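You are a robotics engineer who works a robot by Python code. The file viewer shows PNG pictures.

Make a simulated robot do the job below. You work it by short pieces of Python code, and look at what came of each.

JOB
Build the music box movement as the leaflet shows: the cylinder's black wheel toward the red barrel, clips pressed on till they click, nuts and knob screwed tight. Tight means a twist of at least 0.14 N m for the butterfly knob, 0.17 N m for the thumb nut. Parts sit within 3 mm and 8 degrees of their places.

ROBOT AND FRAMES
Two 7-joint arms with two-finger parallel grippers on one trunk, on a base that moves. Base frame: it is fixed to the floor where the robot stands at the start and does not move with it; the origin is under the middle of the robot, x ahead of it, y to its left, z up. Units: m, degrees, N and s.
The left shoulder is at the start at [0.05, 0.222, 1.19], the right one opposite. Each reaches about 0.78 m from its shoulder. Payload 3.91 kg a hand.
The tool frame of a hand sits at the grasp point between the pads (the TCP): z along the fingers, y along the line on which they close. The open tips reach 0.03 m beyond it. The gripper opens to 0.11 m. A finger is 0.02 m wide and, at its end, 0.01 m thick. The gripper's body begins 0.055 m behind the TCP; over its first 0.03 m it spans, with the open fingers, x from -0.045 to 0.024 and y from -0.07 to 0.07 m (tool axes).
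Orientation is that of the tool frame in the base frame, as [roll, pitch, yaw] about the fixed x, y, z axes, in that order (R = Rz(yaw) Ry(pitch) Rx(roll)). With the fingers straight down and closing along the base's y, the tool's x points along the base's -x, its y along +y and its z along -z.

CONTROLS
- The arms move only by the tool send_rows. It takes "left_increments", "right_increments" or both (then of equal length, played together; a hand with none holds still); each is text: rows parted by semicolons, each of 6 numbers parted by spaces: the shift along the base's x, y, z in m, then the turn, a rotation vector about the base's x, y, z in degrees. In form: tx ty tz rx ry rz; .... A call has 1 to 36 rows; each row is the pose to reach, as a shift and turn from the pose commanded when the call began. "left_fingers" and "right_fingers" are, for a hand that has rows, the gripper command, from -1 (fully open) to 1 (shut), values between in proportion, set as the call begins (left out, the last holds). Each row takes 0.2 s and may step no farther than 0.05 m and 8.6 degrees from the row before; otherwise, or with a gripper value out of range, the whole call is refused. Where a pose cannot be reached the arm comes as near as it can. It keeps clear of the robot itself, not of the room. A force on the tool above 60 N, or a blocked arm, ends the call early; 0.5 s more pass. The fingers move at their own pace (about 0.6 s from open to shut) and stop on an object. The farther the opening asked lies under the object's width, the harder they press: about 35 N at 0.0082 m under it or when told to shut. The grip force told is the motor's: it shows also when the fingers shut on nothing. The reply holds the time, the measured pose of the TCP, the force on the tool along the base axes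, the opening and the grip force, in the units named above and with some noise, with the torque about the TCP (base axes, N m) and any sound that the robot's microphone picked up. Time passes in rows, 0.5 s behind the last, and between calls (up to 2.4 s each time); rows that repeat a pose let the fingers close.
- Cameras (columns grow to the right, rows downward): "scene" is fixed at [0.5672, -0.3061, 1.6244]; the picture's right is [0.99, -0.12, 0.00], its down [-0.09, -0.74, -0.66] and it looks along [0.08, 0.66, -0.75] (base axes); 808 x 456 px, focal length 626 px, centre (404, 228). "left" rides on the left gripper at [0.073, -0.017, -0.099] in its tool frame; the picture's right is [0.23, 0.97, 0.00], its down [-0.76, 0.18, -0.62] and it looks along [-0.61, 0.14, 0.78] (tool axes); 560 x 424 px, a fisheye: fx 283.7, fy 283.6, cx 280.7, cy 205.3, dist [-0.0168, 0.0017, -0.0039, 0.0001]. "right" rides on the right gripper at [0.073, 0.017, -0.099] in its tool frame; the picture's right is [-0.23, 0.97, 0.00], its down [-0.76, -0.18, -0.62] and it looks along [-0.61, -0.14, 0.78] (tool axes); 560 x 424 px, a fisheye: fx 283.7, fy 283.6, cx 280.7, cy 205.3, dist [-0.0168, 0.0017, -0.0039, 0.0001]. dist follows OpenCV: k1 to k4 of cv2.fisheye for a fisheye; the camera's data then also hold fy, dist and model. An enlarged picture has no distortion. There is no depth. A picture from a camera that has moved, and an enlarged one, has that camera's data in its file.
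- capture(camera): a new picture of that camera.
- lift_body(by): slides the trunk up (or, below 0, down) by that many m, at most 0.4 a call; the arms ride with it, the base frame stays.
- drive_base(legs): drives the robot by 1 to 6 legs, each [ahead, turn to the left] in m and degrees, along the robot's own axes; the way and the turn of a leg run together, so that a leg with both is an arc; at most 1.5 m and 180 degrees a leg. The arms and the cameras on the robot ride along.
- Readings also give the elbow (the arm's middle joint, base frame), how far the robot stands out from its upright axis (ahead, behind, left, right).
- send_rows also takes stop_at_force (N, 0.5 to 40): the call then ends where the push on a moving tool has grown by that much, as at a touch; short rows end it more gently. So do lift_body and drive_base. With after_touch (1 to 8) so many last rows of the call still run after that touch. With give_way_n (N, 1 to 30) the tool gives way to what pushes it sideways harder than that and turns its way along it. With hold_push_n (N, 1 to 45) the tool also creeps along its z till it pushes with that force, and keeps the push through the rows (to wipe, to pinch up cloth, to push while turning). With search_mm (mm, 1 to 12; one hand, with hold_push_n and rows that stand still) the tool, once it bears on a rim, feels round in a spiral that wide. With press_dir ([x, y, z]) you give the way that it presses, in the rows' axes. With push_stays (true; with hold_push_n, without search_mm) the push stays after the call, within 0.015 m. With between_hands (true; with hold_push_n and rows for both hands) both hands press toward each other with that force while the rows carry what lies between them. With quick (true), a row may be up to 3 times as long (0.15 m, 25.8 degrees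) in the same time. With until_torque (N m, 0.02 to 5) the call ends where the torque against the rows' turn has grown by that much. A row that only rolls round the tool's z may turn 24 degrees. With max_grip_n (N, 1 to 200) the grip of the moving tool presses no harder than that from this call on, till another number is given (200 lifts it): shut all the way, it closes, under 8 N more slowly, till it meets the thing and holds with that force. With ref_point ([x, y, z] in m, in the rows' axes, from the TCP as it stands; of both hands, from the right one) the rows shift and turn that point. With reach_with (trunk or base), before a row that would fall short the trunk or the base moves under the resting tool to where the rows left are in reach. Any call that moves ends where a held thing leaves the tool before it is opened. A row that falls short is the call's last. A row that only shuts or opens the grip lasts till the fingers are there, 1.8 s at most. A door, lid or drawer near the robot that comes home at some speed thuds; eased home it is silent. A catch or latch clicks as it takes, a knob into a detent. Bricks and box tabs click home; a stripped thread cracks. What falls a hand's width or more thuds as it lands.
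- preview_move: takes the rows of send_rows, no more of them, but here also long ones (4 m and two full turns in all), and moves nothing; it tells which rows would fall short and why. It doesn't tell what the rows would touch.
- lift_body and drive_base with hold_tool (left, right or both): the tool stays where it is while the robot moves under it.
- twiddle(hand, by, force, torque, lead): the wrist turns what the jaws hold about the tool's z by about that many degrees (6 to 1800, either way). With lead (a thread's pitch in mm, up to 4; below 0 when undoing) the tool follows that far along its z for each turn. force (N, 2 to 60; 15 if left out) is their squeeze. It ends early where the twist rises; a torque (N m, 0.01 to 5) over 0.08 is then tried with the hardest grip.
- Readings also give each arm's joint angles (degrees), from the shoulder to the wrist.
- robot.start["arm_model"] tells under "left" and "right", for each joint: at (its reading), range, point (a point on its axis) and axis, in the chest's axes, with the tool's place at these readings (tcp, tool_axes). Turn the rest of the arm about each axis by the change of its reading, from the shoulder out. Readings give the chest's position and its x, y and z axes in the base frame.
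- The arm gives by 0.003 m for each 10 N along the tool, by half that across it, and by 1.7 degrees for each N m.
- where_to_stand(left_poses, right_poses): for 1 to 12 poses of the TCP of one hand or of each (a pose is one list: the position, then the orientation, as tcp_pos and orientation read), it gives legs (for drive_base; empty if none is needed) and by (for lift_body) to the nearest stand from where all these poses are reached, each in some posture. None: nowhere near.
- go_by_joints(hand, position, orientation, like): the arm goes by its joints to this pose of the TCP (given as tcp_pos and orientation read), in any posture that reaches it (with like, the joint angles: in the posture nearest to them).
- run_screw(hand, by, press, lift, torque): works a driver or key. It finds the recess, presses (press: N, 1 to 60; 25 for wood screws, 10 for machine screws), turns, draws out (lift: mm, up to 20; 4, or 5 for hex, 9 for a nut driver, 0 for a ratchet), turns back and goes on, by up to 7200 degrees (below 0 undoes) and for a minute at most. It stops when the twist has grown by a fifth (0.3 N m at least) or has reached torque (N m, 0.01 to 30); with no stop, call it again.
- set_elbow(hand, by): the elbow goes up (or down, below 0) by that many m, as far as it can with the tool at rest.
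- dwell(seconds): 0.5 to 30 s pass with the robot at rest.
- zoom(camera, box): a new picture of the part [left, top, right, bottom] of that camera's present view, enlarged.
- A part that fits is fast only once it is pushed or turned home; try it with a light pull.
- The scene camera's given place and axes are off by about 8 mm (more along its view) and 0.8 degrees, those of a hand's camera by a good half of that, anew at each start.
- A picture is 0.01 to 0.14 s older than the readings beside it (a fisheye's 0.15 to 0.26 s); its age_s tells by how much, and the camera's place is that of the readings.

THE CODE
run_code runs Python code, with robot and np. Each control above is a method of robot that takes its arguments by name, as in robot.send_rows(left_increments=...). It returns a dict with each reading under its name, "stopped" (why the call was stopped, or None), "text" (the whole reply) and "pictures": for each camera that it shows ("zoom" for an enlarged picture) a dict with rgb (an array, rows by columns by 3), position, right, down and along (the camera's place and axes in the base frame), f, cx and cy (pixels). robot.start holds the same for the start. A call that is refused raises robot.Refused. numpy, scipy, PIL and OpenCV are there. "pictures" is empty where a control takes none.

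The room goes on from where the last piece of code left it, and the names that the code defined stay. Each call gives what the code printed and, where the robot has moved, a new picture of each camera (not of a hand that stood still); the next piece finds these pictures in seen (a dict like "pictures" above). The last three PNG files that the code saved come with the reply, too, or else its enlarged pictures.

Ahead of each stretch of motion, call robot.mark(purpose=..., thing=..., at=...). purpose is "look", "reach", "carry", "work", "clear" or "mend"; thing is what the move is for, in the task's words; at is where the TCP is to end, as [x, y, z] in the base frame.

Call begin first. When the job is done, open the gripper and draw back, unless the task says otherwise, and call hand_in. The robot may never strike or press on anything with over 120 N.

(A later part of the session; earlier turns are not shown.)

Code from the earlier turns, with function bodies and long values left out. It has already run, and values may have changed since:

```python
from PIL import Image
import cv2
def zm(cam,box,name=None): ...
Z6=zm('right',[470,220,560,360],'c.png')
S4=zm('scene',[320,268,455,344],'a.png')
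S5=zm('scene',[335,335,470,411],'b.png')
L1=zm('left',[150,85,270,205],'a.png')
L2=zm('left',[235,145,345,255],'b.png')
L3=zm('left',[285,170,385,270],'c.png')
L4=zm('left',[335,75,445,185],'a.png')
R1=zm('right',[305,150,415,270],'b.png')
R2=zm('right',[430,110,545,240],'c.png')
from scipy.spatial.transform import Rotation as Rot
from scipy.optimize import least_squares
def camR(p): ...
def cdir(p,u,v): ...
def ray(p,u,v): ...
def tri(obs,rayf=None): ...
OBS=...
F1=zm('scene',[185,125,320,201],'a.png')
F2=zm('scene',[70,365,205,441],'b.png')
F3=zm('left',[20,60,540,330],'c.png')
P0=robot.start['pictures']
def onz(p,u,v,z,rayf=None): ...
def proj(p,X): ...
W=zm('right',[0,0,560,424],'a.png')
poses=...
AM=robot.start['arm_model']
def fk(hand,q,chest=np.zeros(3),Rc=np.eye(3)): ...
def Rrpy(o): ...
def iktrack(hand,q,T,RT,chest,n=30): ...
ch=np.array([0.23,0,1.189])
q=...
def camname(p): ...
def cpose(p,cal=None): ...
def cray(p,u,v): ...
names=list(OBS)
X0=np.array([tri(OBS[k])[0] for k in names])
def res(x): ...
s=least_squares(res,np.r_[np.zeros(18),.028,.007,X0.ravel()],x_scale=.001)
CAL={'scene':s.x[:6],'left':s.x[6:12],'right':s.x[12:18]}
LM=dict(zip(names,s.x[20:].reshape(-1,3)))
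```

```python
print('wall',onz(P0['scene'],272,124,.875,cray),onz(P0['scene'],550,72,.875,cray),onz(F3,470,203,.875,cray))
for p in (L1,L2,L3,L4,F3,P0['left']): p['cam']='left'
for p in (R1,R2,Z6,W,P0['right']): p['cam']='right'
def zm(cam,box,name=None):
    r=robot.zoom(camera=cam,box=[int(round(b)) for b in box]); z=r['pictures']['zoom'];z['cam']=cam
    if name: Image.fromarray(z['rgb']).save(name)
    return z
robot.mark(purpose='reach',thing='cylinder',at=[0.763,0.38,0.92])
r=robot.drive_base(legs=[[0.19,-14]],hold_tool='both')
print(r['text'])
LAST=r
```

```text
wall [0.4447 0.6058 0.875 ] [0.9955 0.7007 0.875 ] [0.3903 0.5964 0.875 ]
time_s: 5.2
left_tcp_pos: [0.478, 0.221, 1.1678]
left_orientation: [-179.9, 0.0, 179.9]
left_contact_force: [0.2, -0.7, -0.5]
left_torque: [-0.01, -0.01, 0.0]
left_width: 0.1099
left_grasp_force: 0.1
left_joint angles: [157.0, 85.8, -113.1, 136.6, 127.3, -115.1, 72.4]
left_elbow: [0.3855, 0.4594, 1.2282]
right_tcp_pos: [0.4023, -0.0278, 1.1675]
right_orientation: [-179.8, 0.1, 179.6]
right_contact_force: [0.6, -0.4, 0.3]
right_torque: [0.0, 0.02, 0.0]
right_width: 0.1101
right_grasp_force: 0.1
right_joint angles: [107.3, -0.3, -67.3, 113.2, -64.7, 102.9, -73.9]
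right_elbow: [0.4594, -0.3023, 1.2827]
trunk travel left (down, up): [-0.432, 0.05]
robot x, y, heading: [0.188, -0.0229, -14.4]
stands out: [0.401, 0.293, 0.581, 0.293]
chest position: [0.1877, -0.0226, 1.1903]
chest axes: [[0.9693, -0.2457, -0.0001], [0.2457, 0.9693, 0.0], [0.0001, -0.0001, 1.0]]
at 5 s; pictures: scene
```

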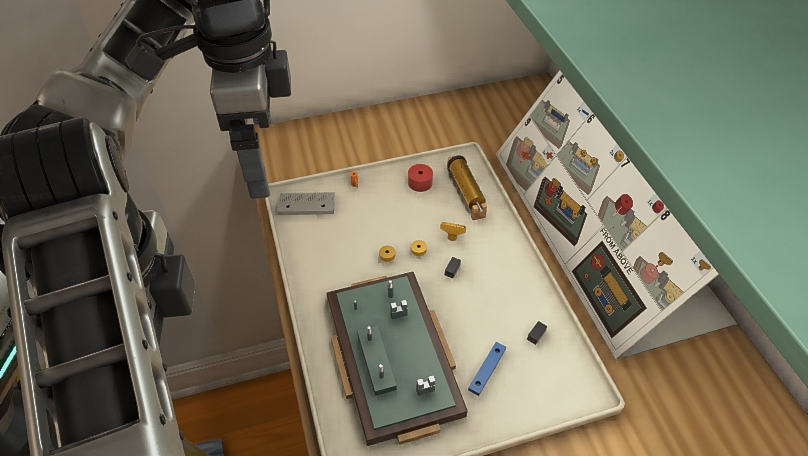

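```python
def cap(cam):
    p=robot.capture(camera=cam)['pictures'][cam];p['cam']=cam;return p
pl=cap('left');pr=cap('right')
for p,h in ((pl,'left'),(pr,'right')):
    R=Rrpy(LAST[h+'_orientation']);R0=Rrpy(robot.start[h+'_orientation'])
    print(h,p['position'],p['along'],R.T@(p['position']-LAST[h+'_tcp_pos']),R0.T@(P0[h]['position']-robot.start[h+'_tcp_pos']))
    print(R.T@camR(p),R0.T@camR(P0[h]))
L1b=zm('left',[150,85,270,205],'a.png')
g=lambda p:cv2.cvtColor(p['rgb'],cv2.COLOR_RGB2GRAY).astype(np.float32)
print(cv2.phaseCorrelate(g(L1)[150:450,200:500],g(L1b)[150:450,200:500]), proj(L1b,LM['bA1'])-proj(L1,LM['bA1']))
CH=np.array(LAST['chest position']);RC=np.array(LAST['chest axes']).T
def iktrack(hand,q,T,RT,n=30):
    q=np.array(q,float);T0,R0,_,_=fk(hand,q,CH,RC);rv=Rot.from_matrix(RT@R0.T).as_rotvec()
    rg=np.array(AM[hand]['range'])
    for s in np.linspace(0,1,n+1)[1:]:
        Ts=T0+(T-T0)*s;Rs=Rot.from_rotvec(rv*s).as_matrix()@R0
        for it in range(4):
            t,R,p,a=fk(hand,q,CH,RC)
            e=np.r_[Ts-t,Rot.from_matrix(Rs@R.T).as_rotvec()]
            J=np.vstack([np.cross(a,t-p).T,a.T])
            q=np.clip(q+np.degrees(J.T@np.linalg.solve(J@J.T+1e-5*np.eye(6),e)),rg[:,0],rg[:,1])
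    t,R,p,a=fk(hand,q,CH,RC);return q,p[3],np.linalg.norm(t-T)
print(fk('left',LAST['left_joint angles'],CH,RC)[0],fk('right',LAST['right_joint angles'],CH,RC)[0])
q=LAST['left_joint angles']
for P in [[0.63,0.3,1.03,180,0,130],[0.763,0.38,0.92,180,0,100],[0.63,0.095,0.94,180,0,100],[0.8,0.115,0.91,180,0,140],[0.5,0.38,0.91,180,0,85],[0.585,0.085,0.94,180,0,10],[0.582,0.428,0.92,180,0,100]]:
    q,el,er=iktrack('left',q,np.array(P[:3]),Rrpy(P[3:]));print(P,q.round(0),el,round(er,4))
for P in [[0.45,-0.04,1.03,180,20,-150],[0.47,-0.07,1.02,180,25,-140],[0.48,-0.08,1.02,180,30,-130]]:
    q,el,er=iktrack('right',LAST['right_joint angles'],np.array(P[:3]),Rrpy(P[3:]));print(P,Rrpy(P[3:])[:,2],q.round(0),el,round(er,4))
    R=Rrpy(P[3:]);p=dict(pr);M=R@Rrpy([180,0,180]).T@camR(P0['right']);p.update(position=np.array(P[:3])+R@[.073,.017,-.099],right=M[:,0],down=M[:,1],along=M[:,2])
    print(p['position'],[(k,proj(p,LM[k]).round()) for k in ('studB','bB2','arbor','pin')])
```

```text
left [0.4036 0.2037 1.2689] [ 0.6081  0.1374 -0.7819] [ 0.0744 -0.0176 -0.1011] [ 0.0746 -0.0169 -0.1009]
[[ 0.2235 -0.7619 -0.6079]
 [ 0.9747  0.1744  0.1398]
 [-0.0005 -0.6237  0.7816]] [[ 0.2266 -0.7613 -0.6075]
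 [ 0.974   0.1774  0.141 ]
 [ 0.0004 -0.6237  0.7817]]
right [ 0.329  -0.0092  1.2666] [ 0.6073 -0.1496 -0.7802] [ 0.0733  0.0177 -0.0993] [ 0.0743  0.016  -0.0972]
[[-0.2277 -0.7614 -0.607 ]
 [ 0.9737 -0.1774 -0.1427]
 [ 0.0009 -0.6235  0.7818]] [[-0.2272 -0.7627 -0.6055]
 [ 0.9738 -0.1786 -0.1405]
 [-0.0009 -0.6216  0.7833]]
((7.071991055659225, 0.7375086651571792), 0.8432159908718533) [11.9202 -0.7099]
[0.477  0.2219 1.1678] [ 0.4021 -0.0271  1.1679]
[0.63, 0.3, 1.03, 180, 0, 130] [ 137.   88. -133.  112.   93.  -94.  -12.] [0.3912 0.4611 1.2011] 0.0
[0.763, 0.38, 0.92, 180, 0, 100] [ 106.   63. -135.   64.  112.  -67.  -73.] [0.4957 0.3955 1.2178] 0.0
[0.63, 0.095, 0.94, 180, 0, 100] [ 115.   46. -134.  113.   97.  -61.   -7.] [0.5365 0.33   1.2692] 0.0
[0.8, 0.115, 0.91, 180, 0, 140] [  99.   32. -129.   63.  114.  -64.   -3.] [0.5778 0.2571 1.2174] 0.0
[0.5, 0.38, 0.91, 180, 0, 85] [ 118.  125. -125.  126.   71.  -90.  -76.] [0.2221 0.4581 1.1053] 0.0
[0.585, 0.085, 0.94, 180, 0, 10] [ 114.   48. -131.  123.   91.  -62.  -87.] [0.5346 0.3363 1.2627] 0.0
[0.582, 0.428, 0.92, 180, 0, 100] [ 128.  111. -131.  104.   76.  -88.  -68.] [0.2968 0.471  1.1229] 0.0
[0.45, -0.04, 1.03, 180, 20, -150] [ 0.2962  0.171  -0.9397] [  92.   10.  -87.  131. -106.   87. -102.] [ 0.4613 -0.3531  1.2028] 0.0
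[ 0.3528 -0.0765  1.0981] [('studB', array([320., 208.])), ('bB2', array([286., 223.])), ('arbor', array([392., 222.])), ('pin', array([402., 192.]))]
[0.47, -0.07, 1.02, 180, 25, -140] [ 0.3237  0.2717 -0.9063] [  86.   22.  -87.  135. -112.   81. -120.] [ 0.4338 -0.4086  1.1737] 0.0
[ 0.3763 -0.1264  1.0789] [('studB', array([324., 202.])), ('bB2', array([283., 212.])), ('arbor', array([382., 219.])), ('pin', array([398., 191.]))]
[0.48, -0.08, 1.02, 180, 30, -130] [ 0.3214  0.383  -0.866 ] [  82.   29.  -84.  136. -114.   74. -136.] [ 0.409  -0.4396  1.1528] 0.0
[ 0.3945 -0.1554  1.0692] [('studB', array([307., 190.])), ('bB2', array([262., 198.])), ('arbor', array([356., 209.])), ('pin', array([374., 185.]))]
at 5 s; pictures: a.png
```

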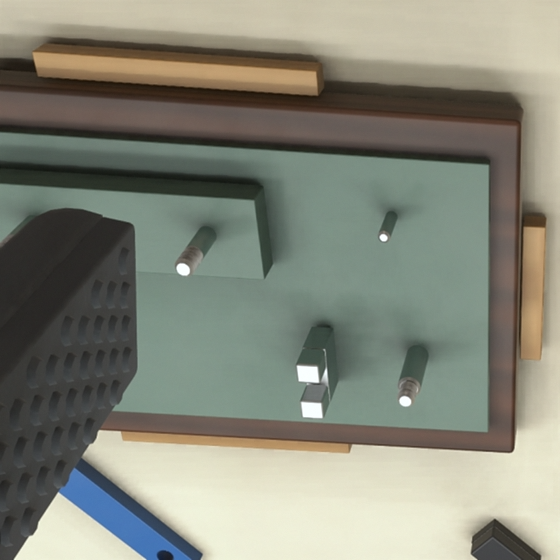

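```python
from scipy.interpolate import CubicSpline, PchipInterpolator
o,d=cray(Z6,385,188);b=onz(P0['scene'],497,156,.875,cray);vv=np.array([-np.sin(.166),np.cos(.166),0])
TL=o+d*((b-o)@vv)/(d@vv);print(b,TL);TR=TL-vv*.42
CMD={'left':[np.array([0.4774,0.2216,1.1678]),Rrpy([180,0,180])],'right':[np.array([0.4023,-0.0272,1.1677]),Rrpy([-179.9,0.05,179.75])]}
def mkrows(hand,wps,n=None,speed=0.16,rspeed=32,hold=0):
    # wps: list of (pos,R); smooth path through them
    p0,R0=CMD[hand];V=[np.zeros(6)]
    for p,R in wps: V.append(np.r_[np.array(p)-p0,np.degrees(Rot.from_matrix(R@R0.T).as_rotvec())])
    V=np.array(V);dV=np.diff(V,axis=0)
    dt=np.maximum(np.maximum(np.linalg.norm(dV[:,:3],axis=1)/speed,np.linalg.norm(dV[:,3:],axis=1)/rspeed),1e-3)
    t=np.r_[0,np.cumsum(dt)]
    if n is None: n=int(min(36-hold,max(2,np.ceil(t[-1]/0.2)+2)))
    w=np.minimum(np.minimum(np.arange(1,n+1),np.arange(n,0,-1)),3).astype(float)
    s=np.cumsum(w)/w.sum()*t[-1]
    rows=PchipInterpolator(t,V)(s)
    return np.vstack([rows]+[rows[-1:]]*hold)
def fmt(rows): return ';'.join(' '.join('%.5f'%x for x in r) for r in rows)
def maxstep(rows):
    d=np.diff(np.vstack([np.zeros(6),rows]),axis=0);return np.linalg.norm(d[:,:3],axis=1).max(),np.linalg.norm(d[:,3:],axis=1).max()
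def D(yaw): return Rrpy([180,0,yaw])
for P in [[0.455,-0.025,1.085,180,38,-152],[0.455,-0.025,1.085,180,38,-160]]:
    q,el,er=iktrack('right',LAST['right_joint angles'],np.array(P[:3]),Rrpy(P[3:]));print(P,q.round(0),el,round(er,4))
    R=Rrpy(P[3:]);p=dict(pr);M=R@Rrpy([180,0,180]).T@camR(P0['right']);p.update(position=np.array(P[:3])+R@[.073,.017,-.099],right=M[:,0],down=M[:,1],along=M[:,2])
    print(p['position'],[(k,proj(p,LM[k]).round()) for k in ('studB','bB2','arbor','pin')],proj(p,TL),proj(p,TR))
    rr=mkrows('right',[(P[:3],R)]);print(maxstep(rr),robot.preview_move(right_increments=fmt(rr))['text'])
```

```text
[0.8341 0.4713 0.875 ] [0.9753 0.4949 1.1355]
[0.455, -0.025, 1.085, 180, 38, -152] [ 100.    9.  -84.  139. -116.   86.  -90.] [ 0.4583 -0.348   1.2435] 0.0
[ 0.3424 -0.0656  1.1181] [('studB', array([295., 108.])), ('bB2', array([265., 125.])), ('arbor', array([371., 123.])), ('pin', array([379.,  93.]))] [399.0496 260.5326] [252.6146 286.1271]
(np.float64(0.012261104660673941), np.float64(5.877182203245796)) right hand would fall short: row 2, 3, 4, 5, 6, 7, 8, 9, 10 (row 2: the arm would meet the robot's body; short by 0.005 m and 2.0 degrees; another posture of the arm reaches the last pose; with reach_with the robot looks for a place from which the rows are in reach)
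[0.455, -0.025, 1.085, 180, 38, -160] [ 104.    5.  -86.  137. -114.   90.  -80.] [ 0.4606 -0.3282  1.2614] 0.0
[ 0.3379 -0.0495  1.1181] [('studB', array([314., 103.])), ('bB2', array([287., 122.])), ('arbor', array([394., 114.])), ('pin', array([399.,  83.]))] [432.8094 253.0086] [285.6984 281.6981]
(np.float64(0.01401269104077022), np.float64(6.122034525549761)) right hand would fall short: row 2, 3, 4, 5, 6, 7, 8, 9 (row 2: the arm would meet the robot's body; short by 0.006 m and 3.0 degrees; another posture of the arm reaches the last pose; with reach_with the robot looks for a place from which the rows are in reach)
at 5 s; pictures: scene
```

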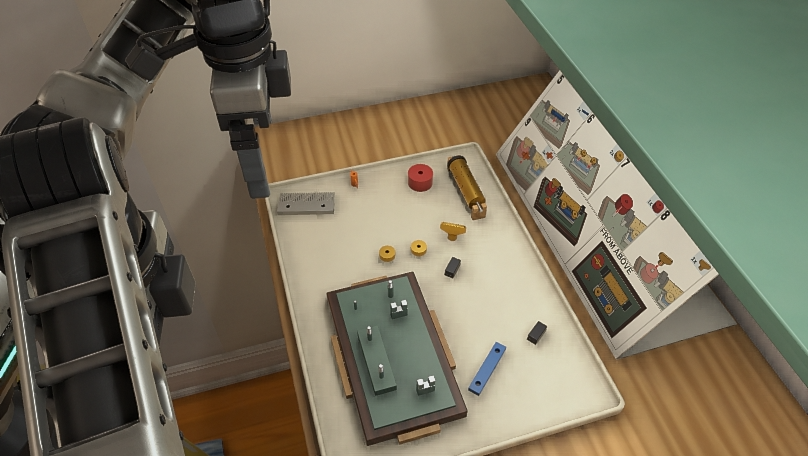

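```python
for P in [[0.49,-0.06,1.09,180,34,-152],[0.51,-0.08,1.09,180,34,-152],[0.53,-0.10,1.09,180,34,-148],[0.55,-0.11,1.09,180,34,-145],[0.57,-0.12,1.09,180,34,-140],[0.53,-0.10,1.10,180,28,-148]]:
    q,el,er=iktrack('right',LAST['right_joint angles'],np.array(P[:3]),Rrpy(P[3:]));print(P,q.round(0),el,round(er,4))
    R=Rrpy(P[3:]);p=dict(pr);M=R@Rrpy([180,0,180]).T@camR(P0['right']);p.update(position=np.array(P[:3])+R@[.073,.017,-.099],right=M[:,0],down=M[:,1],along=M[:,2])
    print(p['position'],[(k,proj(p,LM[k]).round()) for k in ('studB','bB2','arbor','pin')],proj(p,TL).round(),proj(p,TR).round())
    rr=mkrows('right',[(P[:3],R)]);print(robot.preview_move(right_increments=fmt(rr))['text'][:150])
```

```text
[0.49, -0.06, 1.09, 180, 34, -152] [  95.   18.  -80.  135. -111.   86. -105.] [ 0.4415 -0.3936  1.2197] 0.0
[ 0.3797 -0.0994  1.1313] [('studB', array([337., 102.])), ('bB2', array([302., 122.])), ('arbor', array([404., 124.])), ('pin', array([414.,  93.]))] [418. 272.] [271. 298.]
every row is in reach
[0.51, -0.08, 1.09, 180, 34, -152] [  93.   23.  -79.  133. -111.   84. -112.] [ 0.4292 -0.4156  1.2082] 0.0
[ 0.3997 -0.1194  1.1313] [('studB', array([361.,  94.])), ('bB2', array([322., 114.])), ('arbor', array([422., 119.])), ('pin', array([433.,  87.]))] [428. 269.] [282. 297.]
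every row is in reach
[0.53, -0.1, 1.09, 180, 34, -148] [  89.   29.  -76.  131. -110.   81. -124.] [ 0.4132 -0.4382  1.1913] 0.0
[ 0.4227 -0.147   1.1313] [('studB', array([376.,  91.])), ('bB2', array([334., 110.])), ('arbor', array([429., 120.])), ('pin', array([442.,  90.]))] [420. 271.] [276. 297.]
every row is in reach
[0.55, -0.11, 1.09, 180, 34, -145] [  87.   31.  -75.  127. -108.   79. -133.] [ 0.4062 -0.4463  1.182 ] 0.0
[ 0.4453 -0.1625  1.1313] [('studB', array([387.,  87.])), ('bB2', array([342., 105.])), ('arbor', array([433., 119.])), ('pin', array([448.,  89.]))] [414. 272.] [271. 298.]
every row is in reach
[0.57, -0.12, 1.09, 180, 34, -140] [  85.   32.  -72.  122. -105.   77. -145.] [ 0.4001 -0.4524  1.1714] 0.0
[ 0.4703 -0.1815  1.1313] [('studB', array([395.,  87.])), ('bB2', array([347., 102.])), ('arbor', array([432., 122.])), ('pin', array([449.,  93.]))] [400. 276.] [258. 300.]
every row is in reach
[0.53, -0.1, 1.1, 180, 28, -148] [  91.   26.  -74.  126. -102.   87. -126.] [ 0.4225 -0.4258  1.199 ] 0.0
[ 0.4269 -0.1444  1.1531] [('studB', array([376., 103.])), ('bB2', array([336., 124.])), ('arbor', array([429., 134.])), ('pin', array([441., 103.]))] [424. 292.] [278. 317.]
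every row is in reach
at 5 s; pictures: scene
```

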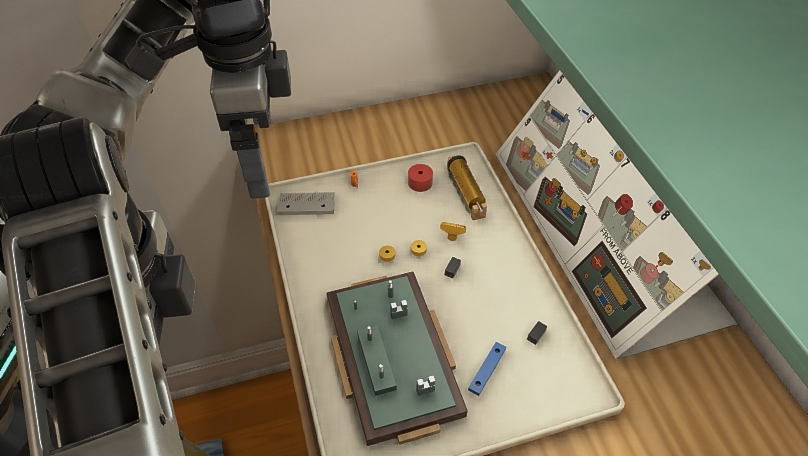

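```python
print(onz(P0['right'],97,210,.875,cray),onz(P0['right'],120,240,.875,cray),onz(P0['right'],172,290,.875,cray),onz(W,181,285,.875,cray))
for P in [[0.48,-0.045,1.08,180,36,-155],[0.485,-0.045,1.08,180,36,-155],[0.49,-0.05,1.08,180,36,-157],[0.495,-0.055,1.07,180,37,-158],[0.485,-0.04,1.06,180,37,-152]]:
    q,el,er=iktrack('right',LAST['right_joint angles'],np.array(P[:3]),Rrpy(P[3:]));print(P,q.round(0),el,round(er,4))
    R=Rrpy(P[3:]);p=dict(pr);M=R@Rrpy([180,0,180]).T@camR(P0['right']);p.update(position=np.array(P[:3])+R@[.073,.017,-.099],right=M[:,0],down=M[:,1],along=M[:,2])
    print(p['position'],[(k,proj(p,LM[k]).round()) for k in ('studB','bB2','arbor','pin')],proj(p,TL).round(),proj(p,TR).round())
    rr=mkrows('right',[(P[:3],R)],n=14);rl=mkrows('left',[([0.64,0.29,1.03],D(115))],n=14);print(maxstep(rl),robot.preview_move(right_increments=fmt(rr),left_increments=fmt(rl))['text'][:250])
```

```text
[ 0.5584 -0.4596  0.875 ] [ 0.6496 -0.4543  0.875 ] [ 0.8449 -0.4172  0.875 ] [ 0.5711 -0.4654  0.875 ]
[0.48, -0.045, 1.08, 180, 36, -155] [  98.   14.  -84.  136. -115.   86.  -95.] [ 0.451  -0.3716  1.2308] 0.0
[ 0.3666 -0.0791  1.1172] [('studB', array([329., 105.])), ('bB2', array([295., 124.])), ('arbor', array([402., 122.])), ('pin', array([411.,  90.]))] [424. 265.] [276. 293.]
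(np.float64(0.01865367107151955), np.float64(5.416666666666671)) every row is in reach
[0.485, -0.045, 1.08, 180, 36, -155] [  97.   14.  -84.  135. -116.   86.  -96.] [ 0.4506 -0.373   1.2294] 0.0
[ 0.3716 -0.0791  1.1172] [('studB', array([331., 102.])), ('bB2', array([296., 122.])), ('arbor', array([404., 120.])), ('pin', array([413.,  88.]))] [425. 265.] [277. 293.]
(np.float64(0.01865367107151955), np.float64(5.416666666666671)) every row is in reach
[0.49, -0.05, 1.08, 180, 36, -157] [  97.   15.  -85.  135. -116.   86.  -95.] [ 0.4493 -0.3755  1.2302] 0.0
[ 0.3754 -0.0802  1.1172] [('studB', array([341.,  98.])), ('bB2', array([306., 118.])), ('arbor', array([415., 116.])), ('pin', array([423.,  83.]))] [436. 262.] [287. 292.]
(np.float64(0.01865367107151955), np.float64(5.416666666666671)) every row is in reach
[0.495, -0.055, 1.07, 180, 37, -158] [  97.   16.  -87.  135. -119.   85.  -94.] [ 0.4477 -0.3804  1.2251] 0.0
[ 0.3793 -0.0834  1.1051] [('studB', array([351.,  99.])), ('bB2', array([315., 119.])), ('arbor', array([424., 116.])), ('pin', array([433.,  83.]))] [442. 260.] [294. 291.]
(np.float64(0.01865367107151955), np.float64(5.416666666666671)) every row is in reach
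[0.485, -0.04, 1.06, 180, 37, -152] [  95.   14.  -88.  136. -121.   83.  -98.] [ 0.4515 -0.3743  1.2168] 0.0
[ 0.3729 -0.0803  1.0951] [('studB', array([323., 116.])), ('bB2', array([287., 134.])), ('arbor', array([397., 133.])), ('pin', array([408., 101.]))] [412. 271.] [263. 299.]
(np.float64(0.01865367107151955), np.float64(5.416666666666671)) every row is in reach
at 5 s; pictures: scene
```

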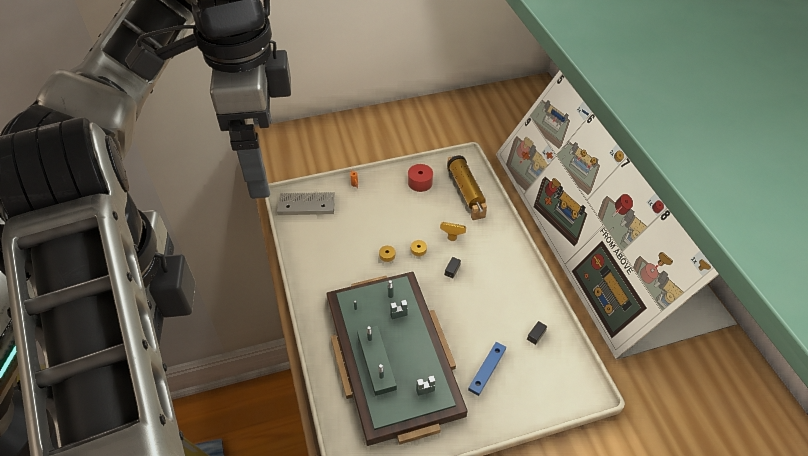

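```python
def fing(w): return float(np.clip(1-2*w/0.11,-1,1))
LOG=[]
def state(r,h='left'):
    global LAST,CH,RC
    LAST=r;CH=np.array(r['chest position']);RC=np.array(r['chest axes']).T
    t,R,_,_=fk(h,r[h+'_joint angles'],CH,RC)
    LOG.append((CMD[h][0].copy(),np.array(r[h+'_tcp_pos']),t))
    skip=('right_','trunk travel','robot x','chest a','left_tcp','left_ori','time_s')
    print('t',r['time_s'],'cmd',CMD[h][0],'tcp',r[h+'_tcp_pos'],'fk',t,r[h+'_orientation'])
    print(' | '.join(l for l in r['text'].split('\n') if not l.startswith(skip)))
def play(rows,w=None,**kw):
    if w is not None: kw['left_fingers']=fing(w)
    r=robot.send_rows(left_increments=fmt(rows),**kw)
    if r['stopped']:
        t,R,_,_=fk('left',r['left_joint angles'],np.array(r['chest position']),np.array(r['chest axes']).T)
        CMD['left']=[(t+np.array(r['left_tcp_pos']))/2,Rrpy(r['left_orientation'])];print('STOPPED',r['stopped'])
    else: CMD['left']=[CMD['left'][0]+rows[-1][:3],Rot.from_rotvec(np.radians(rows[-1][3:])).as_matrix()@CMD['left'][1]]
    state(r);return r
def go(wps,w=None,n=None,speed=0.16,hold=0,**kw):
    return play(mkrows('left',[(p,D(y) if np.isscalar(y) else y) for p,y in wps],n=n,speed=speed,hold=hold),w,**kw)
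PR=([0.48,-0.043,1.077],Rrpy([180,36,-152]))
rr=mkrows('right',[PR],n=13);rl=mkrows('left',[([0.62,0.30,1.025],D(115))],n=13)
pv=robot.preview_move(right_increments=fmt(rr),left_increments=fmt(rl))['text'];print(pv)
if pv.startswith('every'):
    robot.mark(purpose='reach',thing='cylinder (right hand tips to read the leaflet)',at=[0.763,0.38,0.92])
    r=play(rl,0.055,right_increments=fmt(rr));CMD['right']=[np.array(PR[0]),PR[1]]
    print(r['right_tcp_pos'],r['right_orientation'],r['right_elbow'])
```

```text
every row is in reach
t 8.3 cmd [0.62  0.3   1.025] tcp [0.6202, 0.2998, 1.0239] fk [0.6197 0.3011 1.0242] [-179.9, 0.1, 114.7]
left_contact_force: [-0.1, 0.5, -0.2] | left_torque: [0.0, -0.02, -0.03] | left_width: 0.0547 | left_grasp_force: 0.1 | left_joint angles: [133.1, 90.0, -128.3, 114.2, 92.1, -94.5, -26.8] | left_elbow: [0.3831, 0.4625, 1.1915] | left joints allow a turn about the tool's z of: [140.0, -190.0] | right joints allow a turn about the tool's z of: [290.0, -130.0] | stands out: [0.406, 0.293, 0.578, 0.34] | chest position: [0.1877, -0.0225, 1.1899]
[0.4803, -0.0429, 1.0762] [-179.9, 36.1, -152.3] [0.4463, -0.3754, 1.241]
at 8 s; pictures: scene, right, left
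```

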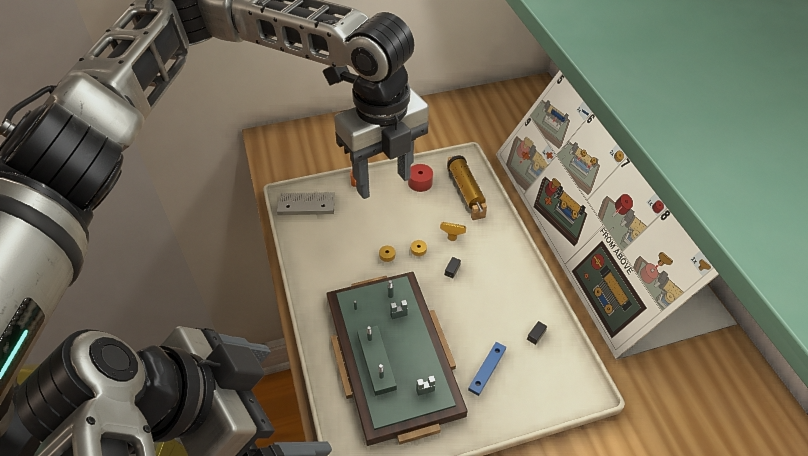

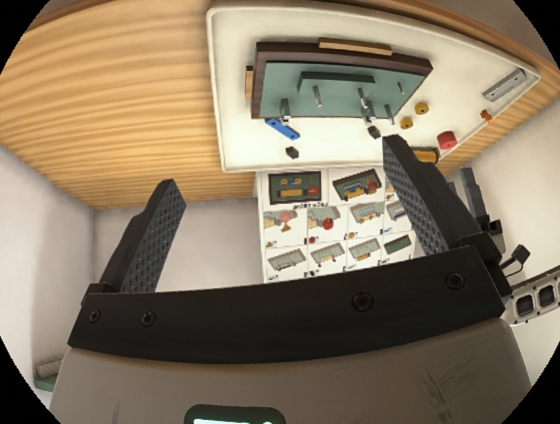

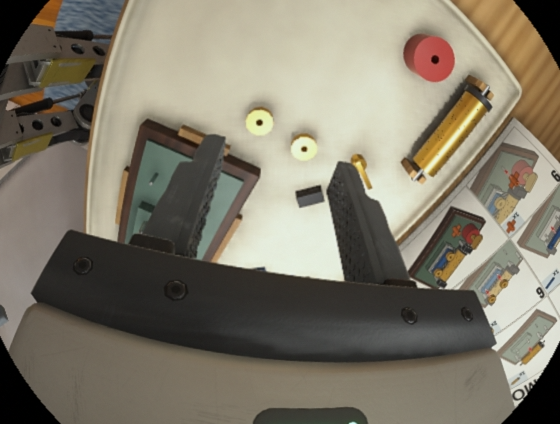

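```python
def save(name,*ims):
    h=max(i.shape[0] for i in ims)
    Image.fromarray(np.hstack([np.pad(i,((0,h-i.shape[0]),(0,0),(0,0))) for i in ims])).save(name)
a=zm('right',[260,200,350,290]);b=zm('right',[335,195,425,285]);c=zm('right',[255,140,345,230])
up=lambda im,k:cv2.resize(im,None,fx=k,fy=k,interpolation=cv2.INTER_CUBIC)
save('a.png',up(b['rgb'][::-1,::-1][:330].copy(),2));save('b.png',up(a['rgb'][::-1,::-1][:330].copy(),2));save('c.png',up(c['rgb'][::-1,::-1][100:430].copy(),2))
```

```text
at 8 s; pictures: a.png, b.png, c.png
```

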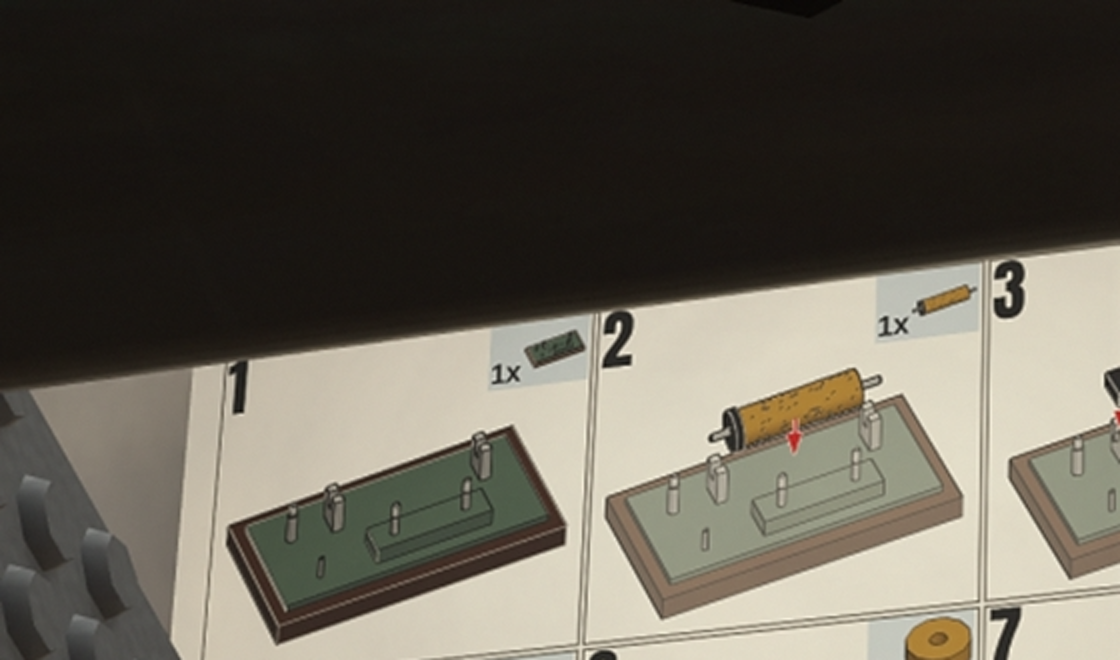

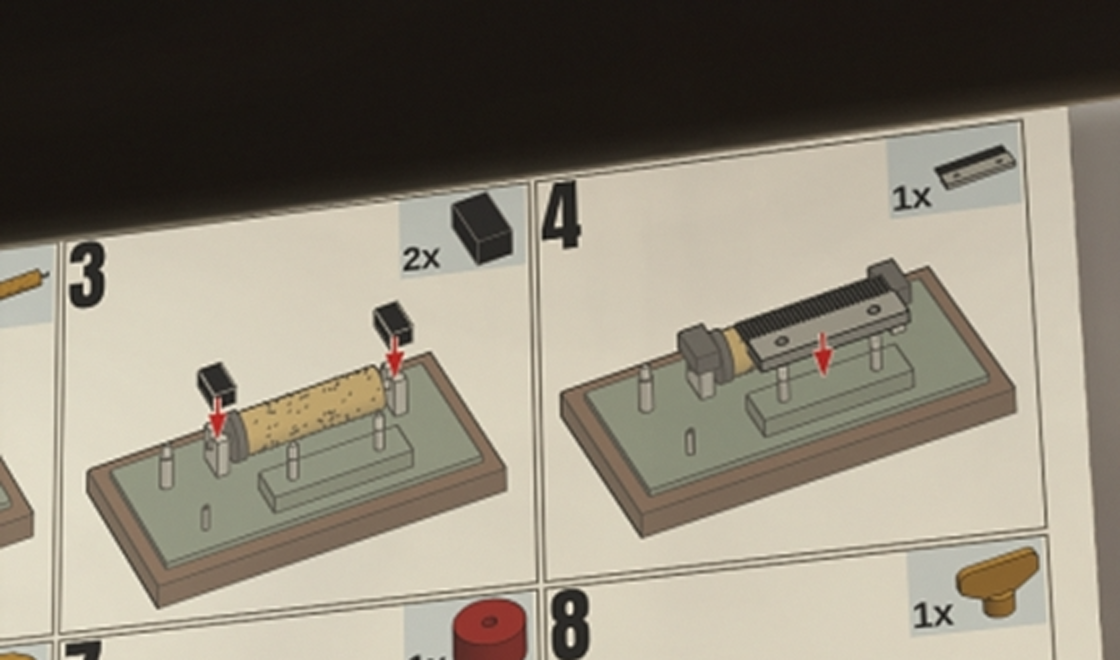

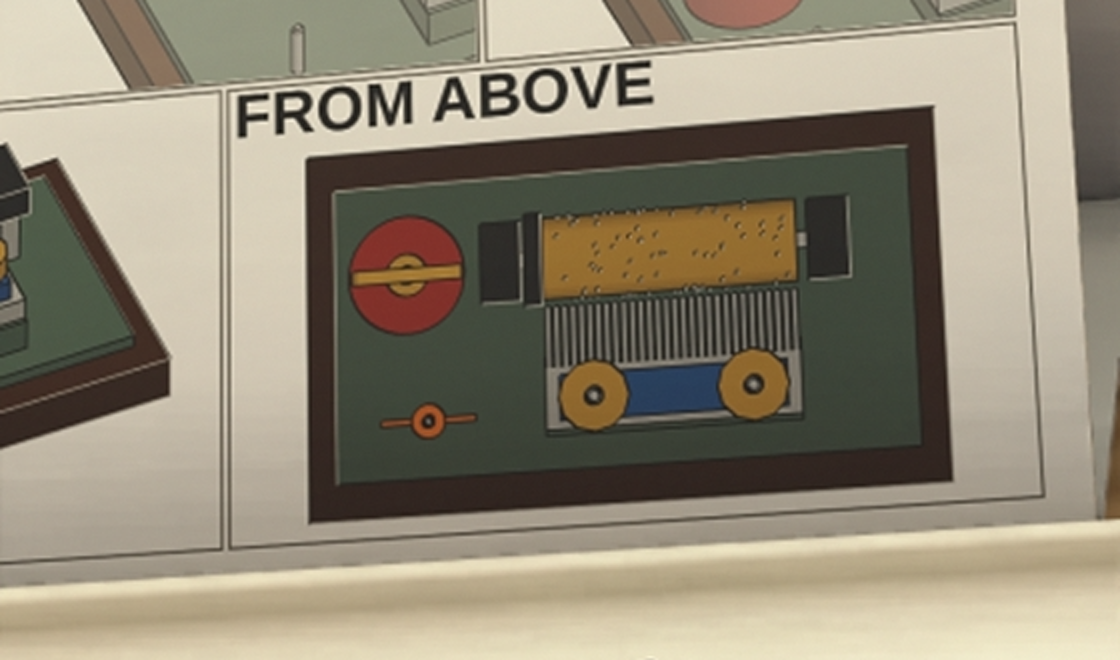

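```python
R3=zm('right',[258,70,348,160],'a.png');R4=zm('right',[342,58,436,152],'b.png');R5=zm('right',[425,60,535,170],'c.png')
```

```text
at 8 s; pictures: a.png, b.png, c.png
```

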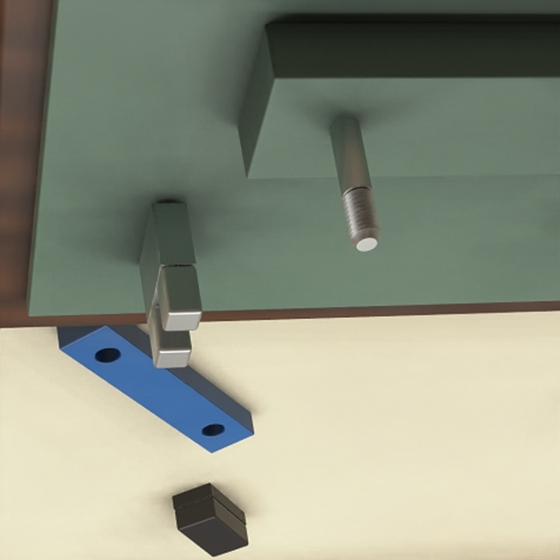

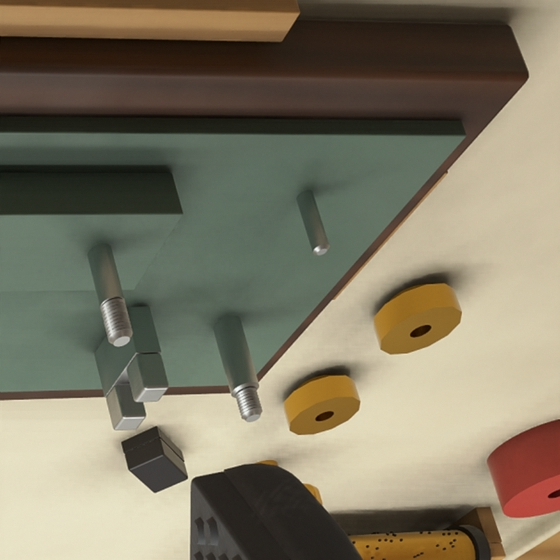

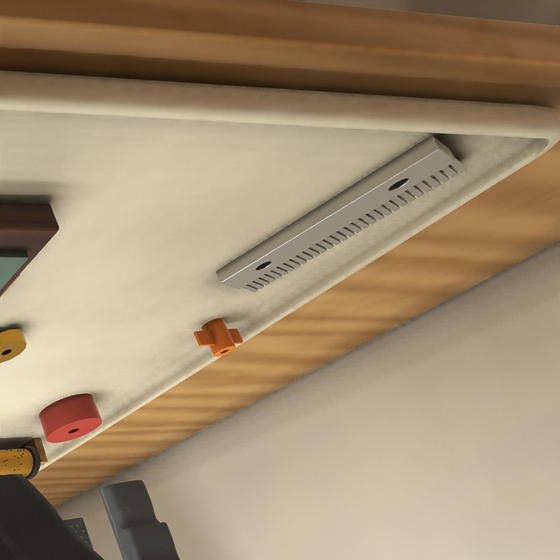

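```python
L5=zm('left',[230,100,345,215],'a.png');L6=zm('left',[345,25,510,195],'b.png');L7=zm('left',[105,115,225,235],'c.png')
FK1=LAST
```

```text
at 8 s; pictures: a.png, b.png, c.png
```

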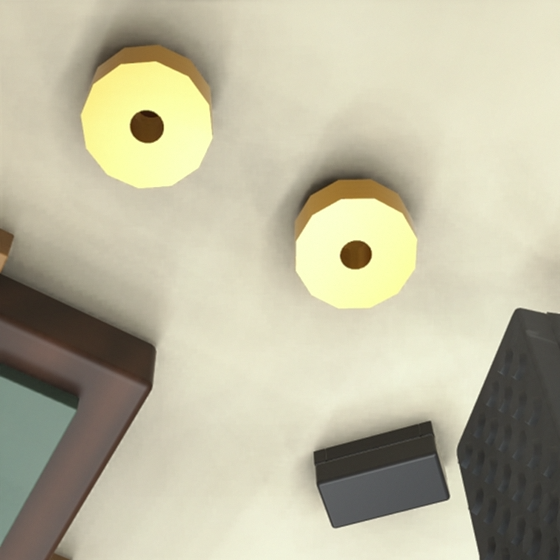

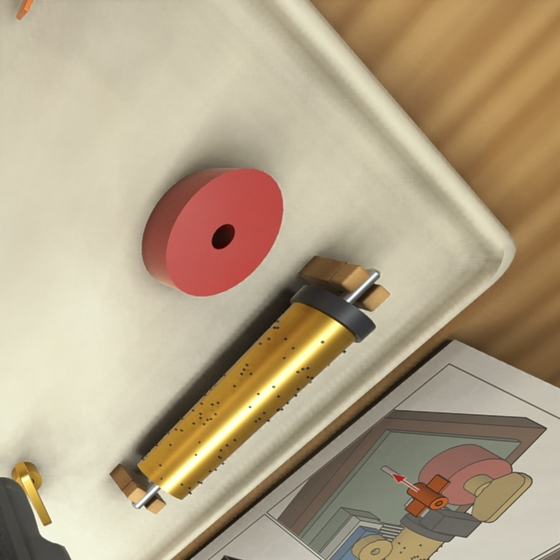

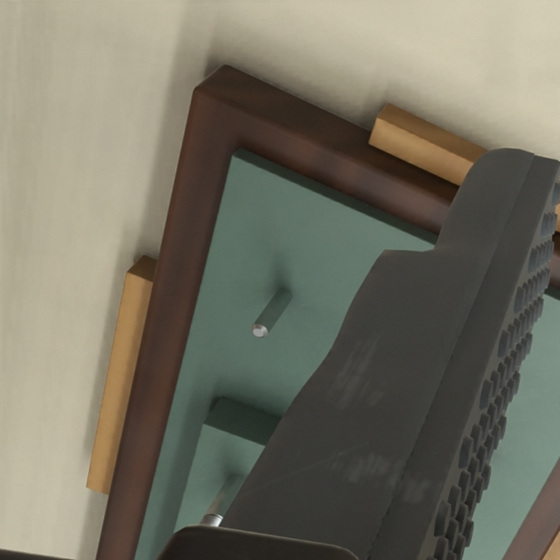

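```python
F4=zm('scene',[320,130,455,206],'a.png');F5=zm('left',[180,110,380,290],'b.png');F6=zm('right',[425,140,515,230],'c.png')
```

```text
at 8 s; pictures: a.png, b.png, c.png
```

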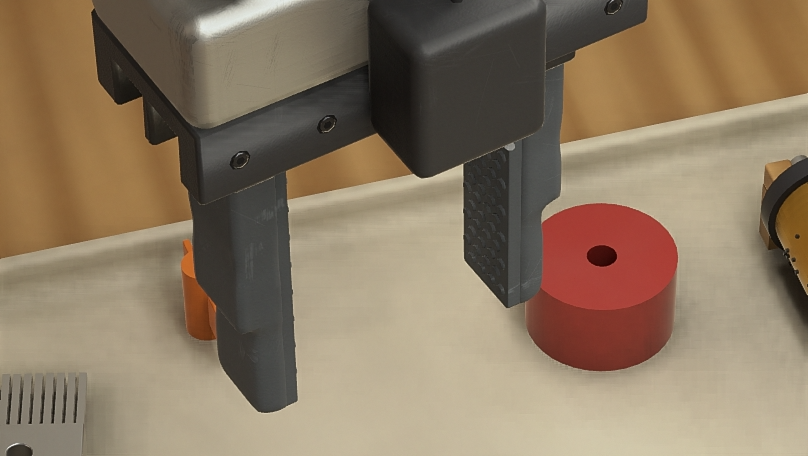

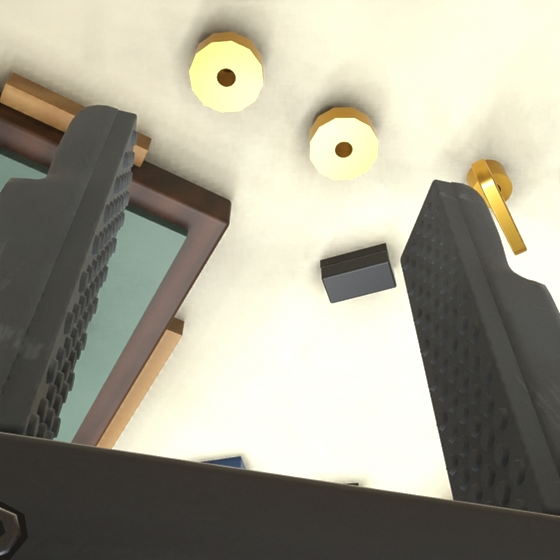

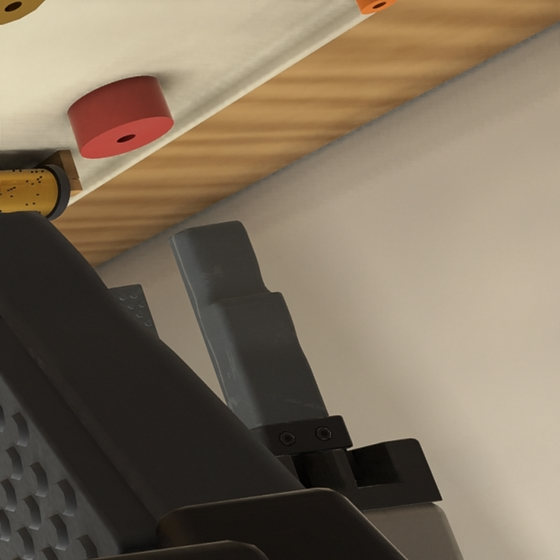

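```python
def orth(M): u,s,vt=np.linalg.svd(M);return u@vt
MN={'left':(np.array([.0733,-.017,-.0993]),orth(np.array([[.2266,-.7616,-.6072],[.974,.1772,.1413],[0,-.6234,.7819]]))),
    'right':(np.array([.0733,.017,-.0993]),orth(np.array([[-.2266,-.7616,-.6072],[.974,-.1772,-.1413],[0,-.6234,.7819]])))}
STOPS={}
def addstop(name,h,r,pic,cmd=None):
    t,R,_,_=fk(h,r[h+'_joint angles'],np.array(r['chest position']),orth(np.array(r['chest axes']).T))
    Rc=camR(pic)@MN[h][1].T;tc=pic['position']-Rc@MN[h][0]
    ps=[np.array(r[h+'_tcp_pos']),t,tc];Rs=[Rrpy(r[h+'_orientation']),orth(R),Rc]
    T=np.average(ps,axis=0,weights=[1,2,1]);Rm=Rot.from_matrix(Rs).mean(weights=[1,2,1]).as_matrix()
    STOPS[name]=dict(h=h,T=T,R=Rm,w=r[h+'_width'],d=np.zeros(6))
    print(name,T,Rot.from_matrix(Rm).as_euler('xyz',degrees=True),(1000*(np.array(ps)-T)).round(1).tolist(),[np.degrees(Rot.from_matrix(x@Rm.T).as_rotvec()).round(2).tolist() for x in Rs])
addstop('l0','left',robot.start,L1);addstop('r0','right',robot.start,R1);addstop('l1','left',FK1,L5);addstop('r1','right',FK1,R3)
for p in (L1,L2,L3,L4,F3,P0['left']): p['stop']='l0'
for p in (R1,R2,Z6,W,P0['right']): p['stop']='r0'
for p in (L5,L6,L7,F5): p['stop']='l1'
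for p in (R3,R4,R5,F6): p['stop']='r1'
def add(k,*o): OBS.setdefault(k,[]).extend(o)
add('studB',(R3,366.5,244));add('studA',(R4,120,341));add('pin',(R4,320.5,251.5),(L7,259.5,331));add('arbor',(R4,251.5,417))
add('bB1',(R3,182.5,321));add('bB2',(R3,173,360));add('bA1',(R4,152,394.5));add('bA2',(R4,129,424))
add('bar1',(R3,107.5,355));add('bar2',(R3,213,430));add('nut1',(R4,420.5,331),(L5,147,126.5));add('nut2',(R4,324.5,416),(L5,355.7,254.7))
add('barrel',(F6,126,138.5),(L6,223.5,236.5));add('fan',(R5,225,351.5));add('comb1',(R5,398.5,184.5));add('comb2',(R5,264,266));add('axle1',(L6,137,506))
add('pl1',(S4,99,152),(R4,466,135),(L1,483.5,164),(L7,233,154));add('pl2',(S4,521,50),(L1,481,432),(L5,77,408))
add('pl3',(S5,722,420),(R3,29,316),(R1,155,334))
FOBS=[(F5,136.5,114,'l1',1,-1),(F5,435,180.5,'l1',1,1),(F5,401.5,261,'l1',-1,1),(F5,126.5,207,'l1',-1,-1),(F4,297,401,'l1',-1,-1),(F4,507,308,'l1',-1,1),(F4,464.5,260,'l1',1,1),
      (L1,134,224,'l0',1,-1),(L1,136,372,'l0',-1,-1),(L3,469,174,'l0',-1,1),(L4,210,496,'l0',1,1)]
CAL={k:np.zeros(6) for k in CAL};FG=np.array([.01,0,.027])
def spose(s,sd=None):
    S=STOPS[s];d=S['d'] if sd is None else sd[s]
    return S['T']+d[:3],Rot.from_rotvec(d[3:]).as_matrix()@S['R']
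def cpose(p,cal=None,sd=None):
    cn=camname(p);c=(cal or CAL)[cn]
    if cn=='scene': o,R=np.array(p['position']),camR(p)
    else:
        T,Rt=spose(p['stop'],sd);o=T+Rt@MN[cn][0];R=Rt@MN[cn][1]
    return o+R@c[:3],R@Rot.from_rotvec(c[3:]).as_matrix()
def cproj(p,X):
    o,R=cpose(p);c=(np.array(X)-o)@R
    return np.stack([p['cx']+p['f']*c[...,0]/c[...,2],p['cy']+p['f']*c[...,1]/c[...,2]],-1)
SAMEZ=[('studA','studB'),('bA1','bA2'),('bA1','bB1'),('bB1','bB2'),('nut1','nut2'),('comb1','comb2'),('bar1','bar2'),('pl1','pl2'),('pl1','pl3')]
def BA(show=True):
    global CAL,LM,FG
    names=[k for k in OBS if len(OBS[k])>1];st=list(STOPS);ns=len(st)
    X0=np.array([tri(OBS[k],cray)[0] for k in names])
    def res(x,lab=None):
        cal={'scene':x[:6],'left':x[6:12],'right':x[12:18]};fg=x[18:21];sd=dict(zip(st,x[21:21+6*ns].reshape(-1,6)));X=x[21+6*ns:].reshape(-1,3);r=[];cc={}
        def e(p,u,v,P,s,k):
            key=p.get('stop','scene')
            if key not in cc: cc[key]=cpose(p,cal,sd)
            o,R=cc[key];c=R.T@(P-o);ee=[(p['cx']+p['f']*c[0]/c[2]-u)/s,(p['cy']+p['f']*c[1]/c[2]-v)/s]
            if lab is not None and np.hypot(*ee)>2.2: lab.append((k,key,(np.array(ee)*s).round(1)))
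            return ee
        for k,P in zip(names,X):
            for p,u,v in OBS[k]: r+=e(p,u,v,P,0.8,k)
        for p,u,v,s,sx,sy in FOBS:
            T,R=spose(s,sd);r+=e(p,u,v,T+R@[sx*fg[0],sy*(STOPS[s]['w']/2+fg[1]),fg[2]],2,('f',sx,sy))
        r+=list(x[:3]/.007)+list(x[3:6]/np.radians(.7))+list(x[6:9]/.003)+list(x[9:12]/np.radians(.4))+list(x[12:15]/.003)+list(x[15:18]/np.radians(.4))+list((fg-[.01,0,.028])/[.001,.001,.003])
        for s in st: r+=list(sd[s][:3]/.0003)+list(sd[s][3:]/np.radians(.06))
        Dd=dict(zip(names,X))
        for a,b in SAMEZ: r.append((Dd[a][2]-Dd[b][2])/.0001)
        return np.array(r)
    s=least_squares(res,np.r_[CAL['scene'],CAL['left'],CAL['right'],FG,np.concatenate([STOPS[k]['d'] for k in st]),X0.ravel()],x_scale=.001,loss='soft_l1',f_scale=2)
    x=s.x;CAL={'scene':x[:6],'left':x[6:12],'right':x[12:18]};FG=x[18:21]
    for k,d in zip(st,x[21:21+6*ns].reshape(-1,6)): STOPS[k]['d']=d
    LM=dict(zip(names,x[21+6*ns:].reshape(-1,3)));lab=[];res(x,lab)
    sg=np.sqrt(np.diag(np.linalg.inv(s.jac.T@s.jac)))
    print('cost',s.cost,len(s.fun)-len(x),lab);print({k:(1000*v).round(1) for k,v in CAL.items()},'sig left',(1000*sg[6:12]).round(2),FG)
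    if show:
        for k in st: print(k,(1000*STOPS[k]['d']).round(1))
        for k,sgm in zip(names,sg[21+6*ns:].reshape(-1,3)): print(k,LM[k],(1000*sgm).round(1))
BA()
```

```text
l0 [0.4769 0.2227 1.1673] [-179.962    -0.0309 -179.8533] [[0.0, -0.0, -0.1], [0.6, 0.0, -0.7], [-1.2, 0.0, 1.5]] [[0.04, -0.03, 0.05], [-0.03, 0.04, -0.05], [0.02, -0.06, 0.05]]
r0 [ 0.4026 -0.0265  1.1673] [ 179.962     0.0392 -179.9952] [[0.0, 0.5, 1.5], [0.6, -0.0, -0.3], [-1.2, -0.4, -0.8]] [[-0.04, -0.06, -0.0], [-0.0, 0.0, 0.02], [0.04, 0.05, -0.04]]
l1 [0.6199 0.3007 1.024 ] [-179.8615   -0.0084  114.6969] [[0.3, -0.9, -0.1], [-0.2, 0.4, 0.3], [0.1, 0.1, -0.4]] [[-0.08, -0.08, 0.0], [0.02, 0.05, -0.0], [0.03, -0.01, -0.0]]
r1 [ 0.4804 -0.0424  1.0765] [-179.8174   36.1472 -152.2253] [[-0.1, -0.5, -0.3], [0.2, 0.1, 0.6], [-0.3, 0.3, -0.8]] [[0.04, 0.07, -0.03], [-0.06, -0.02, 0.02], [0.09, -0.04, -0.02]]
cost 26.666450309940593 115 []
{'scene': array([  1.7,   7.2,  -1.4, -13.6,   7.1,   2. ]), 'left': array([-0.4, -0. ,  5.5,  3.4,  7.7, -6.3]), 'right': array([ 2. , -3.2,  1.5,  3. , -1.6, -7.1])} sig left [0.32 0.72 0.87 1.81 1.82 1.51] [0.0097 0.0012 0.0279]
l0 [-0.   0.1 -0.1  0.2  0.4 -1.2]
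r0 [-0.2 -0.1 -0.1 -0.5  0.7  0.1]
l1 [ 0.2 -0.1  0.  -0.4  0.   2. ]
r1 [ 0.   0.1  0.2  0.6 -0.4  0.2]
studA [0.58   0.1122 0.9316] [0.4 0.5 1.1]
studB [0.5894 0.0569 0.9316] [0.5 0.6 1.1]
pin [0.5652 0.1698 0.9092] [0.4 0.4 1.1]
arbor [0.6153 0.1852 0.9248] [0.4 0.4 1.2]
bA1 [0.6158 0.1511 0.9192] [0.4 0.4 1.1]
bA2 [0.6303 0.1534 0.9192] [0.4 0.4 1.1]
bB1 [0.6352 0.036  0.9192] [0.6 0.6 1.1]
bB2 [0.6496 0.0384 0.9192] [0.6 0.6 1.1]
nut1 [0.6197 0.2719 0.8819] [0.4 0.4 1.2]
nut2 [0.6684 0.2764 0.8819] [0.4 0.4 1.2]
barrel [0.6916 0.4217 0.8934] [0.6 0.7 1.4]
fan [0.5821 0.4323 0.8934] [0.5 0.8 1.4]
comb1 [0.4723 0.3868 0.8783] [0.5 0.7 1.3]
comb2 [0.528  0.3814 0.8783] [0.4 0.7 1.3]
bar1 [0.713  0.0461 0.8762] [0.7 0.7 1.3]
bar2 [0.7484 0.0899 0.8762] [0.7 0.6 1.3]
axle1 [0.7746 0.3279 0.8914] [0.7 0.6 1.3]
pl1 [0.5401 0.1991 0.891 ] [0.4 0.4 1.2]
pl2 [0.6425 0.2162 0.891 ] [0.4 0.4 1.2]
pl3 [0.6768 0.014  0.891 ] [0.7 0.7 1.2]
at 8 s; pictures: none, as the robot has not moved
```

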